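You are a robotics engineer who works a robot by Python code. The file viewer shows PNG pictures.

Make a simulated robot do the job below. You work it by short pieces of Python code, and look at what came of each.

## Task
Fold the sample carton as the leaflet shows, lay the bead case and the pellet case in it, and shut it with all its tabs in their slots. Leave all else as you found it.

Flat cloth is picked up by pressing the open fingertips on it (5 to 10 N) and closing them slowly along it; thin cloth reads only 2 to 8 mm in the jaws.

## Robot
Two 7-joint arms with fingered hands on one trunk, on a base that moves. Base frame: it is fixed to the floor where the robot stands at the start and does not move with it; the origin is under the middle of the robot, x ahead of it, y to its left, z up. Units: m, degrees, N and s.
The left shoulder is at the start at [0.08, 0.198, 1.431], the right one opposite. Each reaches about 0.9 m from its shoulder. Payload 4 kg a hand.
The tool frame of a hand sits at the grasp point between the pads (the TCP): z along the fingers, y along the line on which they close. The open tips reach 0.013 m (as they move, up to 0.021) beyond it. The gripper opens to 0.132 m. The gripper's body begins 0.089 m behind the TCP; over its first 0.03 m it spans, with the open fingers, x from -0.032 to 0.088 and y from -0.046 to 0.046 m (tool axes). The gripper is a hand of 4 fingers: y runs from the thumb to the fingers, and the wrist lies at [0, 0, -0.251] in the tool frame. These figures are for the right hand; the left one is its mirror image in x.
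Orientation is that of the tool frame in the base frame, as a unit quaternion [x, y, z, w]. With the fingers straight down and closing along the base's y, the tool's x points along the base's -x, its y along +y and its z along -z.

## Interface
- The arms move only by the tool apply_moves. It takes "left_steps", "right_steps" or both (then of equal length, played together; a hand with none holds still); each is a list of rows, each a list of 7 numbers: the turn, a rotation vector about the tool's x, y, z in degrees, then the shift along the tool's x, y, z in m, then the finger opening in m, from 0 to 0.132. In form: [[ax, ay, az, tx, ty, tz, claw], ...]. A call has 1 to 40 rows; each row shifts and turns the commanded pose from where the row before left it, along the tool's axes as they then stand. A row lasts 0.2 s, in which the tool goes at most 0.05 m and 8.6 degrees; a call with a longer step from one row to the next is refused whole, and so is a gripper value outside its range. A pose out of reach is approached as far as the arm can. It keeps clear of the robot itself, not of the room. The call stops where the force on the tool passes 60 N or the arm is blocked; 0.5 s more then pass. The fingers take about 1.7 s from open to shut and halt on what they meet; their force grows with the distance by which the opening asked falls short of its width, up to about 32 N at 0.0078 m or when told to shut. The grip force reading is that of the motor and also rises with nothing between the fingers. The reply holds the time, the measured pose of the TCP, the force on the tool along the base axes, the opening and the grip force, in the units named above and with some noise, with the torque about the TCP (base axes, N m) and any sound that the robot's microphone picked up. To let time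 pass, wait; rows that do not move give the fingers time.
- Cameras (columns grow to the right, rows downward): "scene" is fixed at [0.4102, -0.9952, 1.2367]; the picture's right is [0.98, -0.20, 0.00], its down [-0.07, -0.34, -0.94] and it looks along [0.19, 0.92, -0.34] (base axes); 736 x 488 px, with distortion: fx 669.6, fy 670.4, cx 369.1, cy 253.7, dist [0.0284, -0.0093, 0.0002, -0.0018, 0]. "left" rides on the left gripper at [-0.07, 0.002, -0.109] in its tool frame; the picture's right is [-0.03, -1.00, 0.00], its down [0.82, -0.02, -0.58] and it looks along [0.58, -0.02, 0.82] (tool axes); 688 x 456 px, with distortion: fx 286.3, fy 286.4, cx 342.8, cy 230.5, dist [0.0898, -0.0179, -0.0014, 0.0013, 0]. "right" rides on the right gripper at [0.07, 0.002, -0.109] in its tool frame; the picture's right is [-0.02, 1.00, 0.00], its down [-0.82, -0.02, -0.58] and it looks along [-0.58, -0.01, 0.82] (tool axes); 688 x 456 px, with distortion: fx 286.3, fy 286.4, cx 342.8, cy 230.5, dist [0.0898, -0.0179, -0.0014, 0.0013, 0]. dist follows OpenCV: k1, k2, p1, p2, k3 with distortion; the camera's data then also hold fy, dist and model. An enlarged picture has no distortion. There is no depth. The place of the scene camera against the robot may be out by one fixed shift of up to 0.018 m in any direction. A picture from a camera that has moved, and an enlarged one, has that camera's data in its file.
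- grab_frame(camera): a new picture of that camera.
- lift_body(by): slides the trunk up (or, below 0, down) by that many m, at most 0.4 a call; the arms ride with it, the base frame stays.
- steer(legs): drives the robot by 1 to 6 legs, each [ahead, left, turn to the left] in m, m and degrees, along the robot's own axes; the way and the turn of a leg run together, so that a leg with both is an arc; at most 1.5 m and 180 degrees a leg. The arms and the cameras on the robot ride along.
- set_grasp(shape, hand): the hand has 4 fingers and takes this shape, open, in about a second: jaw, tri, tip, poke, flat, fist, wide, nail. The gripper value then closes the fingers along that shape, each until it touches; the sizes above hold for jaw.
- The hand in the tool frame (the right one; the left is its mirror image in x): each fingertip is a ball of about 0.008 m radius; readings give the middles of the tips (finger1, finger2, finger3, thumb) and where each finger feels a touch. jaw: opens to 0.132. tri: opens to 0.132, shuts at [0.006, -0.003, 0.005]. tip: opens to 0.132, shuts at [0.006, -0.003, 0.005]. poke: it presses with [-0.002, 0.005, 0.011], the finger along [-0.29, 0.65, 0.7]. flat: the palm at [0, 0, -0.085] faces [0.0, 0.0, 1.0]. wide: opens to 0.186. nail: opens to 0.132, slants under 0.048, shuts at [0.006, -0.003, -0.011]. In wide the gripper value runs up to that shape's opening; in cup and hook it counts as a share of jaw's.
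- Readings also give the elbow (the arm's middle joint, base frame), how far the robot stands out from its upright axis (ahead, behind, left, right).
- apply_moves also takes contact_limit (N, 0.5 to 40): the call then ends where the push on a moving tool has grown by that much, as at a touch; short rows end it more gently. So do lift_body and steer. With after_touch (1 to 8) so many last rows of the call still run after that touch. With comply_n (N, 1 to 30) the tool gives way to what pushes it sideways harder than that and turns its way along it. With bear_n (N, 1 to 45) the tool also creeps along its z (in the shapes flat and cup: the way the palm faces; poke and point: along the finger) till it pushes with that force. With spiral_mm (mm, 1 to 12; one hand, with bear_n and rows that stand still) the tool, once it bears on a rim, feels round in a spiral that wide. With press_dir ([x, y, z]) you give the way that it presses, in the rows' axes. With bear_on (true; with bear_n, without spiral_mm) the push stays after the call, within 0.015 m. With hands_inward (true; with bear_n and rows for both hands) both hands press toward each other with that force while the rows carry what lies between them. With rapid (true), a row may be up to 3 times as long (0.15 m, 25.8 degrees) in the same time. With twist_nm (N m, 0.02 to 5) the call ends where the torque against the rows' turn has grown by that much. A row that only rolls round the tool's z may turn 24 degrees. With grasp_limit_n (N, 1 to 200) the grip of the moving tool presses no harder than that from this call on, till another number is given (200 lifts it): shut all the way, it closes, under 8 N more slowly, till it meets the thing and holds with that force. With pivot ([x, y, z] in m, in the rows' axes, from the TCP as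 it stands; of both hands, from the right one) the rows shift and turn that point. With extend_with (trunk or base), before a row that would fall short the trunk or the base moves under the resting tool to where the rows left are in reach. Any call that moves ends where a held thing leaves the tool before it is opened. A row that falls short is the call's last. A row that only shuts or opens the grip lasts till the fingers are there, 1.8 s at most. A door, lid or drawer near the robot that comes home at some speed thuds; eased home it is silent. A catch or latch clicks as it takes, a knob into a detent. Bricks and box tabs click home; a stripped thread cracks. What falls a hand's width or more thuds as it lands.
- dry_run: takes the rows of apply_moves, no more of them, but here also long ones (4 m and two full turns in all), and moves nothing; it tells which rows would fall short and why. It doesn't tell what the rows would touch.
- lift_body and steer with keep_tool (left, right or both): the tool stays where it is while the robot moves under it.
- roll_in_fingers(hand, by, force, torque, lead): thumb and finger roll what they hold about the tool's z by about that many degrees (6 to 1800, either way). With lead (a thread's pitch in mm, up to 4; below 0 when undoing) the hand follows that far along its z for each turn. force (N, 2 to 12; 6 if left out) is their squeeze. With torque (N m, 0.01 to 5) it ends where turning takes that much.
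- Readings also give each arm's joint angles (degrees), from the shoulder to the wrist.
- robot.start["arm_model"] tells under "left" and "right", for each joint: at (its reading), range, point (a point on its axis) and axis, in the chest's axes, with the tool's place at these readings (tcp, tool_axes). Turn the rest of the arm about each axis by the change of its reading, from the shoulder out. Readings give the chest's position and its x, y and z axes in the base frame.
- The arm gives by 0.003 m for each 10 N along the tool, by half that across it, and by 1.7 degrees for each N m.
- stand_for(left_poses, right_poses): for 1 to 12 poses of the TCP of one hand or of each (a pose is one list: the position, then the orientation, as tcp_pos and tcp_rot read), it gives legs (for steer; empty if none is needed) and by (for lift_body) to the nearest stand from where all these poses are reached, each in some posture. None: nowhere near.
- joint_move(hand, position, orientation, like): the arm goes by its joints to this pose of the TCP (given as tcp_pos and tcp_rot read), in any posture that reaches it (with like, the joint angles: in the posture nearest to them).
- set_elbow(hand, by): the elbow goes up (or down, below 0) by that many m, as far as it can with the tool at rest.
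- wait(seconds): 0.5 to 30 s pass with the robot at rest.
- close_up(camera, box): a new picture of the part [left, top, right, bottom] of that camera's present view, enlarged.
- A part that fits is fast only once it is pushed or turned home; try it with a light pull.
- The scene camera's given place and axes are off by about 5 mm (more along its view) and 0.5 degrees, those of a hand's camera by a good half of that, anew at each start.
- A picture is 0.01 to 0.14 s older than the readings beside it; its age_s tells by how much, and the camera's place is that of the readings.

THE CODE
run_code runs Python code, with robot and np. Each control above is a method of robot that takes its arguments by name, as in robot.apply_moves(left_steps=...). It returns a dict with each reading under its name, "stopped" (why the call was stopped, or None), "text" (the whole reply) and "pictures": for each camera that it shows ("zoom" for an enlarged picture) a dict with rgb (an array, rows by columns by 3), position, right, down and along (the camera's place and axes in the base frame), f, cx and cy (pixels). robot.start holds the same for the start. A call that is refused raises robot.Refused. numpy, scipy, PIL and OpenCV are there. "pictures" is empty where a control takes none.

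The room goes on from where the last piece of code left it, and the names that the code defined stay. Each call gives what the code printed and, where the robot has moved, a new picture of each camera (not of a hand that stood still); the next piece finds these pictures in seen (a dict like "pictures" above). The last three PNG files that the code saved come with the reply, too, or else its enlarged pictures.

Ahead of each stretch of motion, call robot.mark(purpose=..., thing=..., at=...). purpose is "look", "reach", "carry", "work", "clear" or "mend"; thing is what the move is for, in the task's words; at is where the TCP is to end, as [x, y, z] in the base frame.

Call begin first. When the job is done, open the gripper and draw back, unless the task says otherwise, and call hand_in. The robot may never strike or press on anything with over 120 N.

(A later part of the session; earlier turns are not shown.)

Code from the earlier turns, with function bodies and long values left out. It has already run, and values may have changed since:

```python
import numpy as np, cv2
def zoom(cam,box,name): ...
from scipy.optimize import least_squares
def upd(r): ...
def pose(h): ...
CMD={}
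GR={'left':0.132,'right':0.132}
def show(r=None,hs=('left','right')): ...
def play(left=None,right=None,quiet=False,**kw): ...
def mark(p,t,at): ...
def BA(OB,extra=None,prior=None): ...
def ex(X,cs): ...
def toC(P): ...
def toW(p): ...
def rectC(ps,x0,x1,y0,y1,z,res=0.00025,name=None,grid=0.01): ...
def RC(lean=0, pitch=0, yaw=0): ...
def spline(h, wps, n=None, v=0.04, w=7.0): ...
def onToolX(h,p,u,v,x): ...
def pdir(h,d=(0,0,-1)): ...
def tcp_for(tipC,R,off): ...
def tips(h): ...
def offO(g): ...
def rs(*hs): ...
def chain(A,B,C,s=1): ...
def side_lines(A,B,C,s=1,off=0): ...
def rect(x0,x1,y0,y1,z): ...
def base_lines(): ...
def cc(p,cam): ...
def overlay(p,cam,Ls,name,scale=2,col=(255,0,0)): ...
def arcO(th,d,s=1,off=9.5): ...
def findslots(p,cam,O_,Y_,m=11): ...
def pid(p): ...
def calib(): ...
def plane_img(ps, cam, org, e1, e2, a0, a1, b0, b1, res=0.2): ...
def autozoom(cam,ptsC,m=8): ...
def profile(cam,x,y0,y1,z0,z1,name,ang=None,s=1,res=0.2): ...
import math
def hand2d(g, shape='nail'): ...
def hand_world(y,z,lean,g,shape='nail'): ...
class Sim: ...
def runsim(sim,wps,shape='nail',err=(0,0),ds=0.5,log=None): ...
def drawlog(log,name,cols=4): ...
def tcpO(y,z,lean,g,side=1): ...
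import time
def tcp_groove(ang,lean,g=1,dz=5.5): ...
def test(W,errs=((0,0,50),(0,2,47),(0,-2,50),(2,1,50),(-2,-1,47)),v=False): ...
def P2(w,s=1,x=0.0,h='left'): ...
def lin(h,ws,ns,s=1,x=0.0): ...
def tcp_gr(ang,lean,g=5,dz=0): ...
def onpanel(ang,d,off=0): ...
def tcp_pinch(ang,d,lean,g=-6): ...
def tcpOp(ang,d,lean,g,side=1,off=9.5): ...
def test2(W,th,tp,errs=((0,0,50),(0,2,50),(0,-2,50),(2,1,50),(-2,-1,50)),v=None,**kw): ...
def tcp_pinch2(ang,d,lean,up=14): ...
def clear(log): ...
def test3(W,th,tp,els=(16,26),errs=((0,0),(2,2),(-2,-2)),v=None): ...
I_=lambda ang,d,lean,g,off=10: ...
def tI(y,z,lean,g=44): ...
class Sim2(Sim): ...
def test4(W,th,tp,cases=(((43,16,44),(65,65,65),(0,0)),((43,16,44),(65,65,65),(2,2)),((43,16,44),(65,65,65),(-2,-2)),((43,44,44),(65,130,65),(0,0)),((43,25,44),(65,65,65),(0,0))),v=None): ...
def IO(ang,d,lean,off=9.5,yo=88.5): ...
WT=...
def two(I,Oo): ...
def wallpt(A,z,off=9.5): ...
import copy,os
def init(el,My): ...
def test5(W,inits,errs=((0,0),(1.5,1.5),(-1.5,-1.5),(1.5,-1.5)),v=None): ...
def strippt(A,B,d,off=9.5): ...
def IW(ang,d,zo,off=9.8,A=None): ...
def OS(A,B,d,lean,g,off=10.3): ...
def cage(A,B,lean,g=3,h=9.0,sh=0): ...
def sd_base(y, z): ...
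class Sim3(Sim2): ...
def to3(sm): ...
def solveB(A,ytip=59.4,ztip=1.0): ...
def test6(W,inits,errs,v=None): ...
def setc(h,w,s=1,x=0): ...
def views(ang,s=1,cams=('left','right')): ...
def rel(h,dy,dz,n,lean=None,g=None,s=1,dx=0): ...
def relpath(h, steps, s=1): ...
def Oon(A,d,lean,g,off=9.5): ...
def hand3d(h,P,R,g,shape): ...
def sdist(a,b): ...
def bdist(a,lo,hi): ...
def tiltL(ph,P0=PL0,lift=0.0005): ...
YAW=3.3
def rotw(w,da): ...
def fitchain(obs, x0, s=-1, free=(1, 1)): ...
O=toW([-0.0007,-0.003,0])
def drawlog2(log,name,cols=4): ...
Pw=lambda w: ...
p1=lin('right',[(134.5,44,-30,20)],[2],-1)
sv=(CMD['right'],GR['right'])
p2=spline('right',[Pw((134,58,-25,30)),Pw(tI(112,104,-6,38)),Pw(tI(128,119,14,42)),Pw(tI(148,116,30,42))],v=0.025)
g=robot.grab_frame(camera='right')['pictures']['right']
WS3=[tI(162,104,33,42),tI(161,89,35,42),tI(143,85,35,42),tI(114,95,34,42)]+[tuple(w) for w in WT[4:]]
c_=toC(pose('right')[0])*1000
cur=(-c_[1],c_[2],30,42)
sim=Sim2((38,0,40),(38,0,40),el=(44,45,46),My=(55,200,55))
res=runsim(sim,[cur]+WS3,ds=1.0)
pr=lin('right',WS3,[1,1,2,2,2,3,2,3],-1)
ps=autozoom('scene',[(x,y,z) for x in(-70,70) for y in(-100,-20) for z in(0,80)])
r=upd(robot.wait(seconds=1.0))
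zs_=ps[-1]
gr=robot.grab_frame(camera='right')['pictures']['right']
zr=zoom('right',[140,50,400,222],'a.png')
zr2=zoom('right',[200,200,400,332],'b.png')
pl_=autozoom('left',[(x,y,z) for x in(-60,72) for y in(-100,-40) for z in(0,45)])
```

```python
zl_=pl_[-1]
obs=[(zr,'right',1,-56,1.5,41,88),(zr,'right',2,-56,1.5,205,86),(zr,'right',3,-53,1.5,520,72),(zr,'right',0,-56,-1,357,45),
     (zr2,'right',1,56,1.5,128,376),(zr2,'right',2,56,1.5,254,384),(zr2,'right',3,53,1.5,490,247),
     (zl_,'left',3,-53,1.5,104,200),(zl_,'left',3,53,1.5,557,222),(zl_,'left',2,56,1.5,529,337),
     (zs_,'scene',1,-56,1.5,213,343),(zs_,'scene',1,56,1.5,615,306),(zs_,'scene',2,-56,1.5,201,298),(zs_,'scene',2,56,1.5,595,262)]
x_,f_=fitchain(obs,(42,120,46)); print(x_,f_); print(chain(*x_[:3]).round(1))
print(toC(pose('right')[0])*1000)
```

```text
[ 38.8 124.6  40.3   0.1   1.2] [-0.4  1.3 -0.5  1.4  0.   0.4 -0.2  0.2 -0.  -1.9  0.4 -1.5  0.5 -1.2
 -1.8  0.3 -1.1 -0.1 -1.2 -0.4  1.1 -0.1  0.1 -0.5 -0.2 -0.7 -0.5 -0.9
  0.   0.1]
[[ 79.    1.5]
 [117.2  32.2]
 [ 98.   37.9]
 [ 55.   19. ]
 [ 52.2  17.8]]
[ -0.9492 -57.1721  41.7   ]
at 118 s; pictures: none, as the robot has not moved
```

```python
def wl(A,d,off=9.5):
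    a=math.radians(A); return np.array([79,1.5])+d*np.array([math.cos(a),math.sin(a)])+off*np.array([math.sin(a),-math.cos(a)])
def seated(A,yt=59.0,zt=None):
    # tab in the slot, main edge on the base
    def f(x):
        c=chain(A,x[0],x[1]); ph=math.radians(A+x[0]+x[1])
        return [c[4][0]-yt,c[3][1]-3-1.5*abs(math.cos(ph))]
    return (A,*least_squares(f,[180-A,A]).x)
for A in(36,40,45,50,55,60,70,80,90): 
    s_=seated(A); print(np.round(s_,0),round(sum(s_)),chain(*s_).round(1).tolist())
def mk(el=(44,53,42),My=(55,60,55),tp=(38,72,40),mu=0.5):
    s=Sim3((39,125,40),tp,el=el,My=My); s.kc=6; s.mu=mu; s.th=np.radians([39,125,40.]); return s
cur=(57.4,41.7,12,42)
def trial(W,sims,errs=((0,0),),v=None,ds=0.8):
    for k,s0 in enumerate(sims):
        for er in errs:
            sim=copy.deepcopy(s0); log=[]; sim.c=hand_world(*W[0])
            Wk=[W[0]]+[(w[0]+er[0],w[1]+er[1],w[2],w[3]) for w in W[1:]]
            res=runsim(sim,Wk,log=log,ds=ds)
            print(k,er,' '.join('%d/%d/%d'%tuple(x[0])+('(%d,%d)'%tuple(x[1]) if x[1][1]<12 else '') for x in res),res[-1][2])
            if v and k==0 and er==errs[0]: drawlog2(log,v,4)
WV1=[cur,two((62,38),(106,49)),two((76,39),(130,41)),two((78,38),(128,24)),two(onpanel((45,125,62),18,9.5),wl(45,42)),two(onpanel((47,128,64),15,9.5),wl(47,42)),
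     two(onpanel(seated(58),12,9.0),wl(58,42)),two(onpanel(seated(64),10,8.5),wl(64,42))]
print(np.round(WV1,1))
t0=time.time(); trial(WV1,[mk()],v='a.png'); print(time.time()-t0)
```

```text
[ 36. 137.  44.] 217 [[79.0, 1.5], [118.6, 30.3], [98.8, 32.7], [61.4, 4.2], [59.0, 2.4]]
[ 40. 134.  47.] 221 [[79.0, 1.5], [116.5, 33.0], [96.6, 35.1], [61.3, 4.1], [59.0, 2.2]]
[ 45. 130.  51.] 226 [[79.0, 1.5], [113.6, 36.1], [93.7, 37.9], [61.1, 4.0], [59.0, 1.9]]
[ 50. 126.  55.] 231 [[79.0, 1.5], [110.5, 39.0], [90.5, 40.4], [60.9, 3.9], [59.0, 1.6]]
[ 55. 122.  59.] 236 [[79.0, 1.5], [107.1, 41.6], [87.1, 42.7], [60.7, 3.8], [59.0, 1.4]]
[ 60. 118.  63.] 241 [[79.0, 1.5], [103.5, 43.9], [83.5, 44.7], [60.5, 3.7], [59.0, 1.1]]
[ 70. 109.  71.] 250 [[79.0, 1.5], [95.8, 47.5], [75.8, 47.8], [60.0, 3.5], [59.0, 0.7]]
[ 80. 101.  80.] 260 [[79.0, 1.5], [87.5, 49.8], [67.5, 49.6], [59.5, 3.3], [59.0, 0.3]]
[90. 91. 89.] 270 [[79.0, 1.5], [79.0, 50.5], [59.0, 50.0], [59.0, 3.0], [59.0, 0.0]]
[[ 57.4  41.7  12.   42. ]
 [ 86.7  32.8 -14.   29.4]
 [103.4  29.   -2.1  38. ]
 [100.   20.4  15.6  35.9]
 [ 93.6  17.    9.6  24.6]
 [ 94.1  17.5   8.1  22.3]
 [ 88.4  24.4   9.3  22.8]
 [ 85.6  27.    8.5  21.9]]
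0 (0, 0) 12/92/54 9/81/42 -9/109/41 -9/132/19 -9/130/21 3/137/2 10/140/-8 {(2, 0): 0.3, (2, 1): 9.8, (2, 8): 3.5, (2, 10): 0.3}
2.226015329360962
at 118 s; pictures: a.png
```

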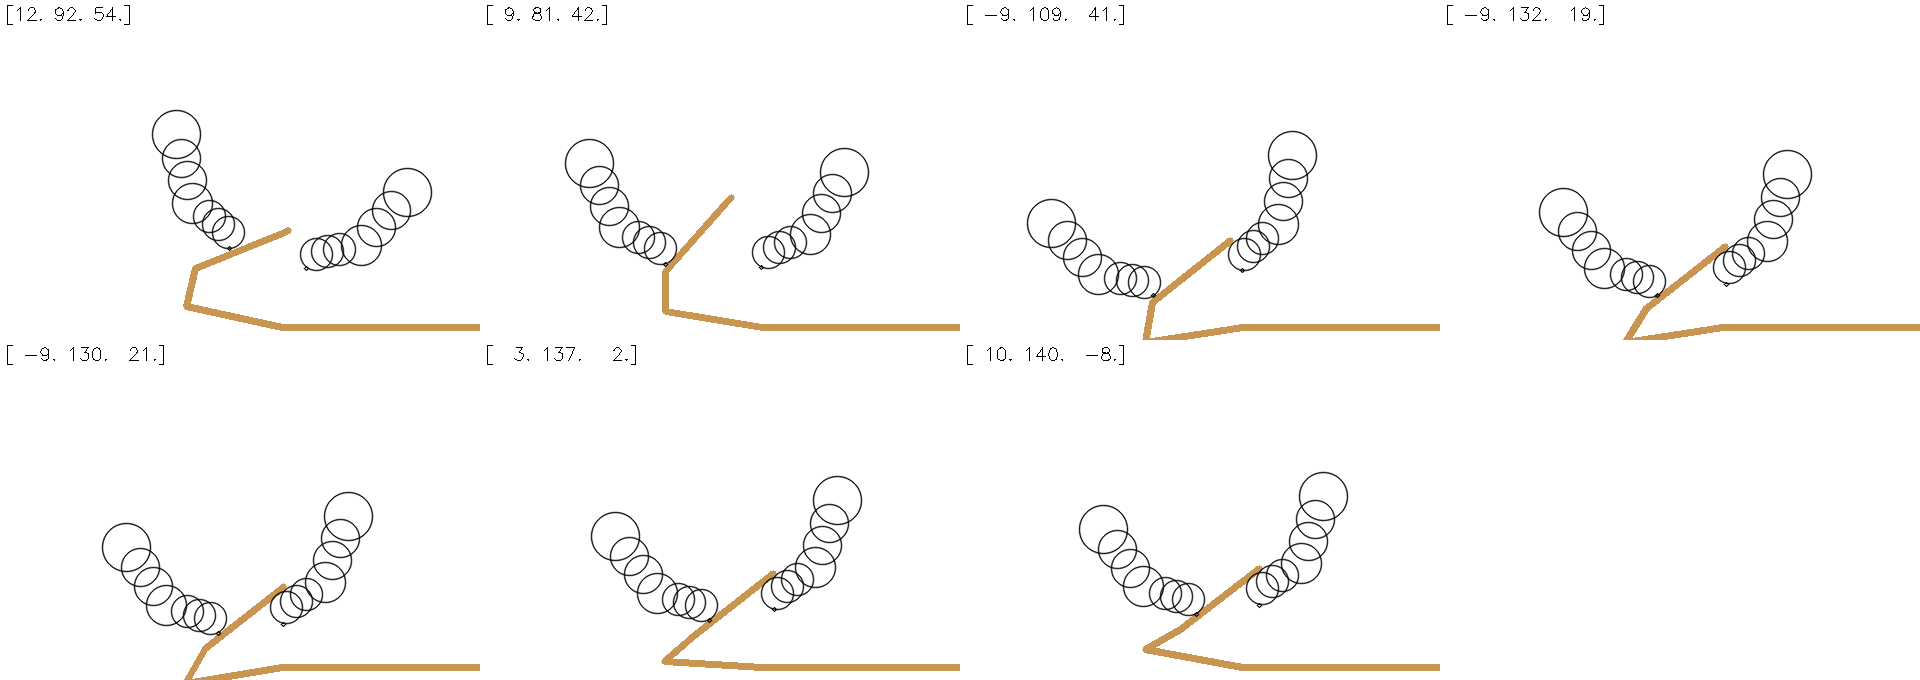

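```python
def ridge(ang,f=0.5,off=9.5):
    c=chain(*ang)[2]; ph=math.radians(ang[0]+ang[1]+f*ang[2]); return c+off*np.array([math.sin(ph),-math.cos(ph)])
TR=[cur,two((44,80),(98,58)),two((78,88),(124,55)),two((101,72),(135,38))]
def plan(d,A0,over=1.5,dO=45):
    W=list(TR)
    for ang in[(A0-2,85,52),(A0,105,55),(A0,122,55)]: W.append(two(onpanel(ang,d,9.5),wl(A0,dO)))
    for A in(A0,A0+6,A0+12,A0+20):
        s_=seated(A); I=(onpanel(s_,d,9.5) if A<A0+10 else onpanel(s_,d*0.6,9.5))-[0,over]; W.append(two(I,wl(A,dO)))
    return W
for d,A0 in[(10,42),(4,38)]:
    W=plan(d,A0); print(np.round(W,1).tolist())
    trial(W,[mk(),mk(el=(44,45,35),tp=(38,80,40)),mk(mu=0.8)],errs=((0,0),(1.5,1.5),(-1.5,-1.5)),v='a.png' if d==10 else 'b.png')
```

```text
[[57.4, 41.7, 12.0, 42.0], [66.8, 58.8, 22.2, 42.3], [94.6, 62.6, 35.7, 40.6], [110.2, 47.2, 45.0, 32.1], [98.0, 35.9, 56.3, 25.9], [95.5, 28.7, 37.9, 25.8], [96.1, 22.7, 24.2, 23.9], [97.3, 19.1, 15.5, 22.5], [94.9, 21.8, 11.9, 22.9], [92.2, 26.2, 13.9, 21.6], [87.9, 29.0, 9.3, 22.2]]
0 (0, 0) 31/87/49 38/72/40 38/72/40 42/88/49 42/106/51 42/121/55(57,9) 41/134/47(59,2) 47/129/51(59,2) 53/117/66(60,3) 61/113/67(58,3) {(0, 0): 4.4, (2, 8): 4.2}
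0 (1.5, 1.5) 31/84/48 38/72/40 38/72/40 42/85/47 42/104/51 42/121/54(56,10) 42/134/46(59,2) 47/129/51(59,2) 52/117/65(60,3) 60/115/64(57,3) {(0, 0): 4.8, (2, 8): 4.8}
0 (-1.5, -1.5) 31/89/50 28/76/41 8/84/43 2/140/41 2/140/41 -1/137/44 -4/134/46 2/132/47 7/129/47 14/126/48 {(2, 0): 0.8, (2, 1): 0.8}
1 (0, 0) 31/89/45 38/80/40 38/80/40 42/90/45 42/107/49 42/122/53(56,10) 41/134/46(59,2) 47/129/51(59,2) 53/119/63(60,3) 61/115/63(57,3) {(0, 0): 4.3, (2, 8): 3.9, (2, 16): 1.4}
1 (1.5, 1.5) 31/87/44 38/80/40 38/80/40 42/87/43 42/105/49 42/122/52(56,11) 42/134/46(59,2) 47/130/50(58,2) 53/120/61(59,3) 60/118/57(55,4) {(0, 0): 4.5, (2, 8): 4.3, (2, 9): 0.1, 1: 0.2}
1 (-1.5, -1.5) 31/91/46 38/80/40 38/80/40 42/92/46 42/109/50 42/122/54(57,9) 41/134/47(59,2) 48/129/51(59,2) 53/118/63(60,3) 62/114/65(58,2) {(0, 0): 4.0, (2, 8): 3.4, (2, 16): 1.3}
2 (0, 0) 32/87/48 37/72/40 38/72/40 42/87/51 43/109/49 42/122/54(57,9) 41/134/46(59,2) 47/129/51(59,2) 53/117/65(60,3) 61/114/66(58,3) {(0, 0): 4.3, (2, 8): 4.1}
2 (1.5, 1.5) 32/85/47 38/72/40 38/72/40 42/84/48 44/107/49 42/122/52(56,11) 42/134/46(59,2) 47/130/51(59,2) 53/118/64(60,3) 60/115/62(57,3) {(0, 0): 4.7, (2, 8): 4.7}
2 (-1.5, -1.5) 33/90/50 25/75/42 4/80/49 -7/129/41 -6/126/46 -7/124/53 -9/122/54 -2/123/54 5/125/51 15/126/48 {(2, 0): 1.2, (2, 1): 0.6}
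[[57.4, 41.7, 12.0, 42.0], [66.8, 58.8, 22.2, 42.3], [94.6, 62.6, 35.7, 40.6], [110.2, 47.2, 45.0, 32.1], [102.8, 35.3, 67.5, 22.6], [99.2, 29.5, 49.5, 23.1], [98.7, 24.0, 36.4, 21.5], [99.6, 19.6, 26.1, 19.3], [97.2, 22.7, 22.5, 19.9], [94.4, 26.2, 21.4, 20.0], [90.1, 29.4, 16.9, 20.9]]
0 (0, 0) 31/87/49 38/72/40 38/72/40 38/88/45 38/106/46 38/122/50 38/137/43(59,2) 44/133/46(58,2) 49/127/50(56,4) 58/124/47(52,5) {(0, 0): 1.3, (2, 8): 1.7}
0 (1.5, 1.5) 31/84/48 38/72/40 38/72/40 38/83/44 38/103/47 38/121/47 38/137/43(58,2) 44/134/46(58,2) 49/128/46(54,6) 57/124/45(51,6) {(0, 0): 1.2, (2, 8): 1.8}
0 (-1.5, -1.5) 31/89/50 28/76/41 8/84/43 -5/136/41 -5/136/41 -5/136/41 -7/134/45 0/135/44 3/128/46 10/125/47 {(2, 0): 1.4, (2, 1): 0.3}
1 (0, 0) 31/89/45 38/80/40 38/80/40 38/89/43 38/107/45 38/122/48 38/138/43(58,2) 44/134/46(58,2) 49/128/48(56,4) 58/125/45(51,5) {(0, 0): 1.2, (2, 8): 1.7}
1 (1.5, 1.5) 31/87/44 38/80/40 38/80/40 38/84/41 38/104/45 38/121/46 38/138/43(58,2) 44/134/45(58,2) 49/128/45(54,6) 57/124/44(50,7) {(0, 0): 1.1, (2, 8): 1.7}
1 (-1.5, -1.5) 31/91/46 38/80/40 38/80/40 37/93/42 38/110/46 37/123/50 37/138/43(59,2) 44/133/47(58,2) 50/127/51(57,3) 58/119/59(57,3) {(0, 0): 3.5, (2, 8): 3.1, (2, 16): 3.2}
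2 (0, 0) 32/87/48 37/72/40 38/72/40 38/87/46 41/111/43 38/122/49 38/138/42(58,2) 44/133/46(58,2) 49/128/49(56,3) 57/120/57(56,3) {(0, 0): 3.3, (2, 8): 3.3, (2, 16): 3.8}
2 (1.5, 1.5) 32/85/47 38/72/40 38/72/40 38/83/45 40/106/43 38/121/47 38/138/42(58,2) 44/134/45(58,2) 49/128/46(55,5) 57/124/44(51,6) {(0, 0): 0.9, (2, 8): 1.5}
2 (-1.5, -1.5) 33/90/50 25/75/42 4/80/49 -10/132/41 -9/128/44 -9/128/45 -11/125/52 -4/126/50 3/128/46 11/128/45 {(2, 0): 1.9}
at 118 s; pictures: a.png, b.png
```

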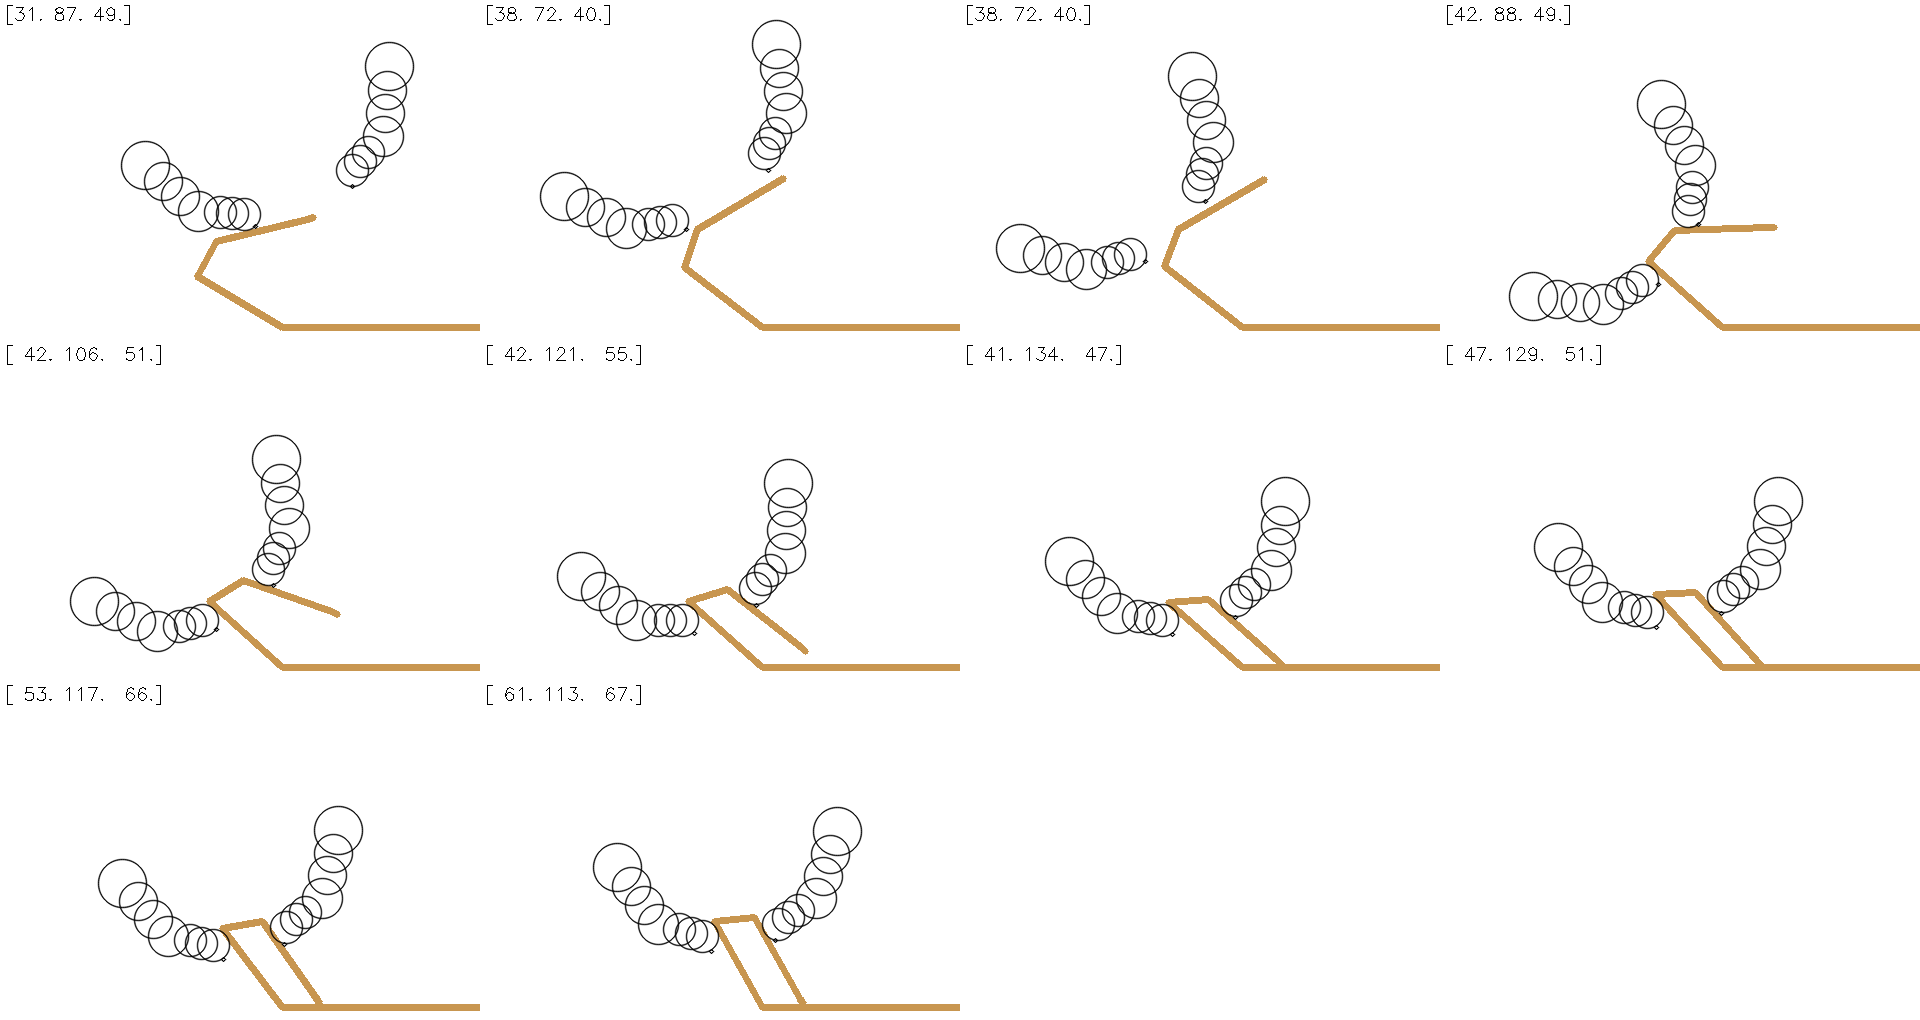

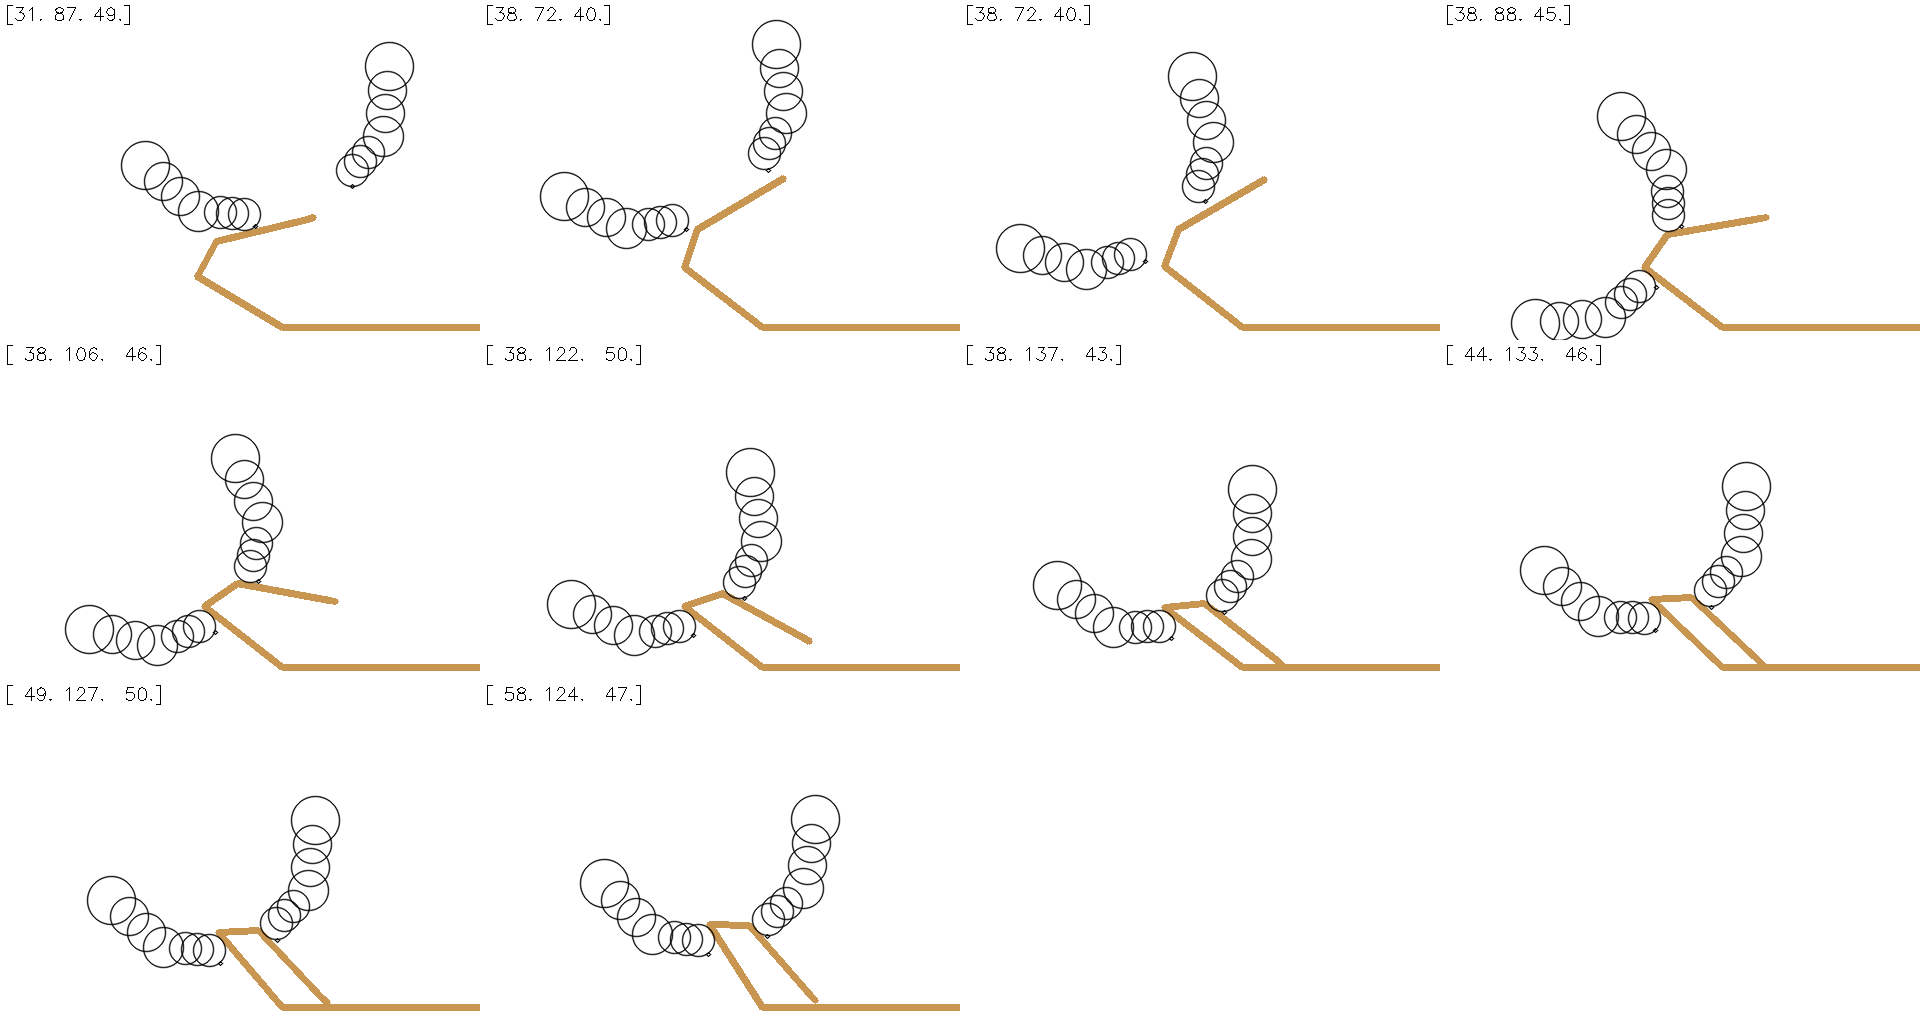

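```python
def trial2(W,sims,errs=((0,0),),v=None,ds=0.8,skip=0):
    for k,s0 in enumerate(sims):
        for er in errs:
            sim=copy.deepcopy(s0); log=[]; sim.c=hand_world(*W[0])
            Wk=[W[0]]+[(w[0]+er[0],w[1]+er[1],w[2],w[3]) for w in W[1:]]; s=''
            for a_,b_ in zip(Wk[:-1],Wk[1:]):
                res=runsim(sim,[a_,b_],log=log,ds=ds); tip=sim.frames(sim.th)[1]
                if len(log)>skip: s+=' %d/%d/%d'%tuple(res[0][0])+('(%.0f,%.1f|%.0f)'%(*tip,max([0]+list(sim.con.values()))) if tip[1]<12 else '')
            print(k,er,s)
            if v and k==0 and er==errs[0]: drawlog2(log,v,4)
TR=[cur,two((36,76),(91,62)),two((58,89),(110,69)),two((84,86),(130,55)),two((97,70),(135,36))]
def plan(d,A0,over=2,dO=43,d0=None):
    W=list(TR); d0=d0 or d
    W.append(two(onpanel((A0-3,92,55),d0+3,9.5),wl(A0-3,dO+3)))
    W.append(two(onpanel((A0,112,58),d0,9.5),wl(A0,dO)))
    for i,A in enumerate((A0,A0+5,A0+10,A0+15)):
        s_=seated(A); W.append(two(onpanel(s_,d+i*1.2,9.5-over),wl(A,dO)))
    return W
SM=[mk(),mk(el=(44,45,35),tp=(38,80,40)),mk(mu=0.8),mk(el=(44,53,46),My=(55,60,48))]
for d,A0 in[(12,45),(16,50)]:
    W=plan(d,A0); print(np.round(W,1).tolist())
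    trial2(W,SM,errs=((0,0),(1.5,1.5),(-1.5,-1.5),(-1.5,1.5)),v='a.png' if d==12 else None,skip=3)
```

```text
[[57.4, 41.7, 12.0, 42.0], [60.8, 58.3, 14.3, 40.8], [80.1, 68.7, 21.0, 39.7], [100.9, 61.4, 34.0, 39.5], [108.7, 44.8, 41.8, 35.0], [95.1, 32.2, 41.6, 29.9], [92.8, 25.4, 28.5, 25.2], [95.3, 19.2, 14.4, 21.3], [93.3, 20.8, 9.9, 22.1], [91.1, 22.2, 5.5, 22.8], [88.8, 23.4, 1.1, 23.4]]
0 (0, 0)  38/73/41 42/96/50 45/113/54 44/134/46(58,1.8|6) 49/130/50(58,1.4|8) 54/125/55(58,1.1|8) 58/121/59(59,0.8|9)
0 (1.5, 1.5)  38/72/40 42/93/51 45/111/56 44/134/45(58,1.9|6) 49/131/49(58,1.4|7) 53/126/53(58,1.1|9) 58/122/57(58,0.8|10)
0 (-1.5, -1.5)  36/76/42 43/98/51 45/114/55 44/133/47(59,1.8|6) 49/129/51(59,1.4|7) 54/124/56(59,1.1|7) 59/119/61(59,0.8|7)
0 (-1.5, 1.5)  38/73/40 45/94/49 48/112/53 47/131/49(58,1.7|4) 52/127/53(58,1.3|5) 57/122/58(58,1.1|5) 62/118/62(59,0.8|5)
1 (0, 0)  38/80/40 43/98/47 45/115/52 44/134/46(58,1.8|6) 49/130/50(58,1.4|8) 54/126/54(58,1.1|8) 58/121/59(58,0.8|9)
1 (1.5, 1.5)  38/80/40 42/95/47 45/113/53 44/134/45(58,1.8|6) 48/130/49(58,1.4|8) 53/126/53(58,1.1|9) 58/122/58(58,0.8|10)
1 (-1.5, -1.5)  38/80/40 43/100/48 45/115/53 44/134/47(58,1.7|6) 49/129/51(58,1.3|8) 54/125/56(59,1.0|8) 59/120/61(59,0.8|8)
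1 (-1.5, 1.5)  38/80/40 45/96/46 48/113/51 47/131/48(58,1.7|4) 52/127/53(58,1.3|5) 57/122/57(58,1.1|5) 62/118/62(58,0.8|6)
2 (0, 0)  37/74/41 42/95/52 45/114/54 44/134/46(58,1.7|7) 49/130/50(58,1.3|9) 54/125/55(59,1.0|10) 59/121/59(59,0.7|10)
2 (1.5, 1.5)  38/72/40 42/91/54 45/110/58 44/133/48(59,1.8|6) 48/130/50(58,1.3|9) 53/126/55(59,1.0|10) 58/121/59(59,0.7|10)
2 (-1.5, -1.5)  34/76/43 42/97/51 45/115/54 44/133/47(58,1.7|6) 49/129/51(58,1.3|9) 54/125/56(59,1.0|9) 59/120/61(59,0.7|9)
2 (-1.5, 1.5)  38/73/40 45/93/51 48/112/53 47/131/48(58,1.6|4) 52/127/53(58,1.3|6) 57/123/57(58,1.0|7) 62/118/62(58,0.7|7)
3 (0, 0)  38/73/41 42/94/52 45/112/57 44/133/48(59,1.8|7) 49/129/51(58,1.4|7) 54/125/56(59,1.1|8) 59/120/60(59,0.8|8)
3 (1.5, 1.5)  38/72/40 42/91/53 45/110/58 44/133/47(58,1.8|6) 48/130/49(58,1.4|8) 53/126/54(58,1.1|9) 58/122/58(58,0.8|10)
3 (-1.5, -1.5)  37/76/43 43/96/53 45/112/59 43/132/49(59,1.9|7) 49/129/52(59,1.4|6) 54/124/56(59,1.1|6) 59/119/61(59,0.8|6)
3 (-1.5, 1.5)  38/73/40 45/93/51 48/110/56 47/130/51(59,1.7|5) 52/126/55(59,1.3|5) 57/121/59(59,1.1|5) 62/117/64(59,0.8|5)
[[57.4, 41.7, 12.0, 42.0], [60.8, 58.3, 14.3, 40.8], [80.1, 68.7, 21.0, 39.7], [100.9, 61.4, 34.0, 39.5], [108.7, 44.8, 41.8, 35.0], [91.0, 32.6, 33.0, 32.5], [90.0, 24.9, 18.8, 27.1], [93.1, 19.6, 6.4, 23.5], [91.0, 21.0, 2.0, 24.2], [88.8, 22.2, -2.3, 24.8], [86.6, 23.1, -6.7, 25.3]]
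0 (0, 0)  38/73/41 47/96/51 50/112/57 48/129/52(59,1.5|7) 53/125/56(59,1.1|8) 58/120/60(59,0.8|8) 63/116/65(59,0.6|8)
0 (1.5, 1.5)  38/72/40 47/94/50 50/110/59 48/129/51(59,1.4|7) 53/125/55(59,1.0|9) 58/121/60(59,0.9|8) 62/117/64(59,0.5|10)
0 (-1.5, -1.5)  36/76/42 47/97/52 50/112/58 49/128/53(59,1.5|7) 54/124/57(59,1.1|6) 59/119/62(59,0.8|6) 65/114/67(59,0.6|6)
0 (-1.5, 1.5)  38/73/40 50/94/50 53/110/57 52/126/55(59,1.4|5) 57/121/59(59,1.1|5) 62/117/64(59,0.8|5) 67/113/68(59,0.6|4)
1 (0, 0)  38/80/40 47/98/48 50/114/54 48/129/51(59,1.4|7) 53/125/55(59,1.0|8) 58/121/60(59,0.8|9) 63/116/65(59,0.5|9)
1 (1.5, 1.5)  38/80/40 47/96/47 50/112/56 48/129/51(59,1.4|7) 53/126/55(59,1.0|10) 58/121/59(59,0.7|10) 62/117/63(59,0.5|10)
1 (-1.5, -1.5)  38/80/40 47/99/49 50/114/55 49/129/52(59,1.4|7) 54/124/56(59,1.1|7) 59/119/61(59,0.8|7) 65/115/66(59,0.6|7)
1 (-1.5, 1.5)  38/80/40 50/96/47 53/111/54 52/126/55(59,1.3|5) 57/122/59(59,1.0|6) 62/117/63(59,0.8|6) 67/113/68(59,0.5|6)
2 (0, 0)  37/74/41 49/97/50 50/113/56 48/129/52(59,1.4|7) 54/125/56(59,1.0|9) 59/121/60(59,0.7|10) 64/116/65(59,0.5|10)
2 (1.5, 1.5)  38/72/40 48/95/50 50/113/55 48/129/51(59,1.4|7) 53/126/55(59,1.0|11) 58/122/59(59,0.7|11) 63/117/63(59,0.4|12)
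2 (-1.5, -1.5)  34/76/43 49/98/51 50/113/56 49/128/52(59,1.4|7) 54/124/57(59,1.0|8) 59/119/61(59,0.8|8) 65/115/66(59,0.5|7)
2 (-1.5, 1.5)  38/73/40 50/94/49 53/111/55 52/126/55(59,1.3|5) 57/122/59(59,1.0|6) 62/117/63(59,0.7|6) 67/113/68(59,0.5|6)
3 (0, 0)  38/73/41 47/94/53 50/110/60 48/127/54(59,1.7|8) 53/124/56(59,1.1|7) 58/120/61(59,0.9|7) 63/115/65(59,0.6|7)
3 (1.5, 1.5)  38/72/40 47/93/52 50/109/61 48/128/53(59,1.6|8) 53/125/55(59,1.0|9) 58/121/60(59,0.8|8) 62/117/64(59,0.5|9)
3 (-1.5, -1.5)  37/76/43 47/96/54 50/110/61 48/118/65(61,3.4|10) 53/116/66(61,2.9|9) 59/118/63(59,1.2|7) 65/114/67(59,0.7|6)
3 (-1.5, 1.5)  38/73/40 50/93/52 53/109/59 52/124/56(59,1.6|5) 57/121/60(59,1.1|5) 62/117/64(59,0.9|5) 67/112/69(59,0.6|4)
at 118 s; pictures: a.png
```

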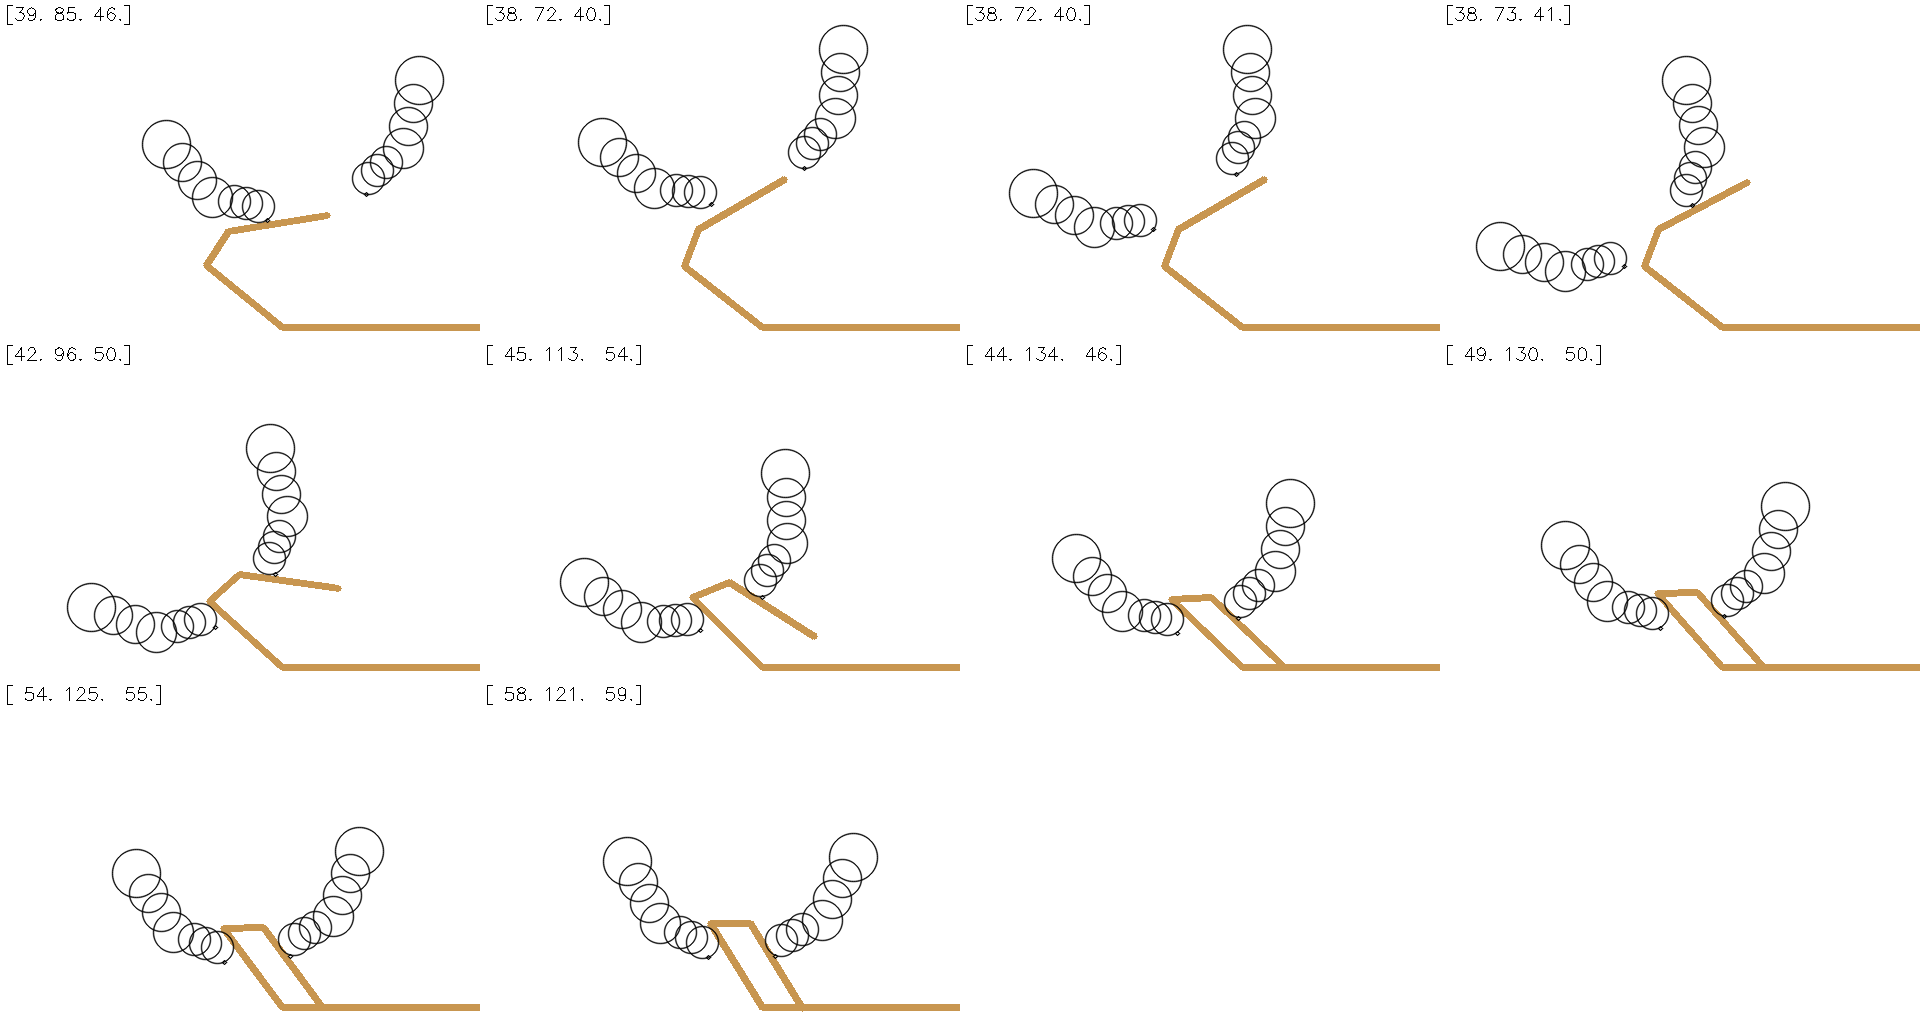

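```python
O=toW([0.001,0.0006,0])
rs('right')
pr=spline('right',[Pw((60.5,59,14.3,42)),Pw((80,70,21,42)),Pw((101,63,34,42))],v=0.016)
mark('mend','right side wall of the carton',pr[-1][0])
r=play(right=pr)
print(tips('right').round(1))
gr=robot.grab_frame(camera='right')['pictures']['right']
overlay(gr,'right',base_lines()+side_lines(38,72,40,-1),'a.png',scale=2)
ps=autozoom('scene',[(x,y,z) for x in(-70,70) for y in(-130,-50) for z in(0,90)]); overlay(ps[-1],'scene',side_lines(38,72,40,-1),'c.png',scale=1)
```

```text
t 119.9 stopped: None
right [0.5984 0.0089 0.9193] err [ 1.1  0.1 -3.7] [-0.  -0.2  0. ] F [-1.1, 0.7, 1.6] T [0.0, -0.02, -0.01] w 0.0421 gf 0.1 q [-9.4, -13.7, 53.6, 51.8, 67.7, -106.7, -50.2]
  > left_still pressing with: 20
  > left_touch: [[-0.0228, 0.0676, 0.013], -, -, [-0.0219, -0.0685, 0.0126]]
  > right_touch: [[0.0213, 0.0251, -0.0024], [-0.0204, 0.0247, -0.0044], -, -]
  > right joints allow a turn about the tool's z of: [240.0, -130.0]
[[ -17.5  -81.9   84.9]
 [  19.   -82.3   84.5]
 [  19.4 -131.6   51.7]
 [ -17.7 -131.    52.1]]
at 120 s; pictures: scene, right, a.png, c.png
```

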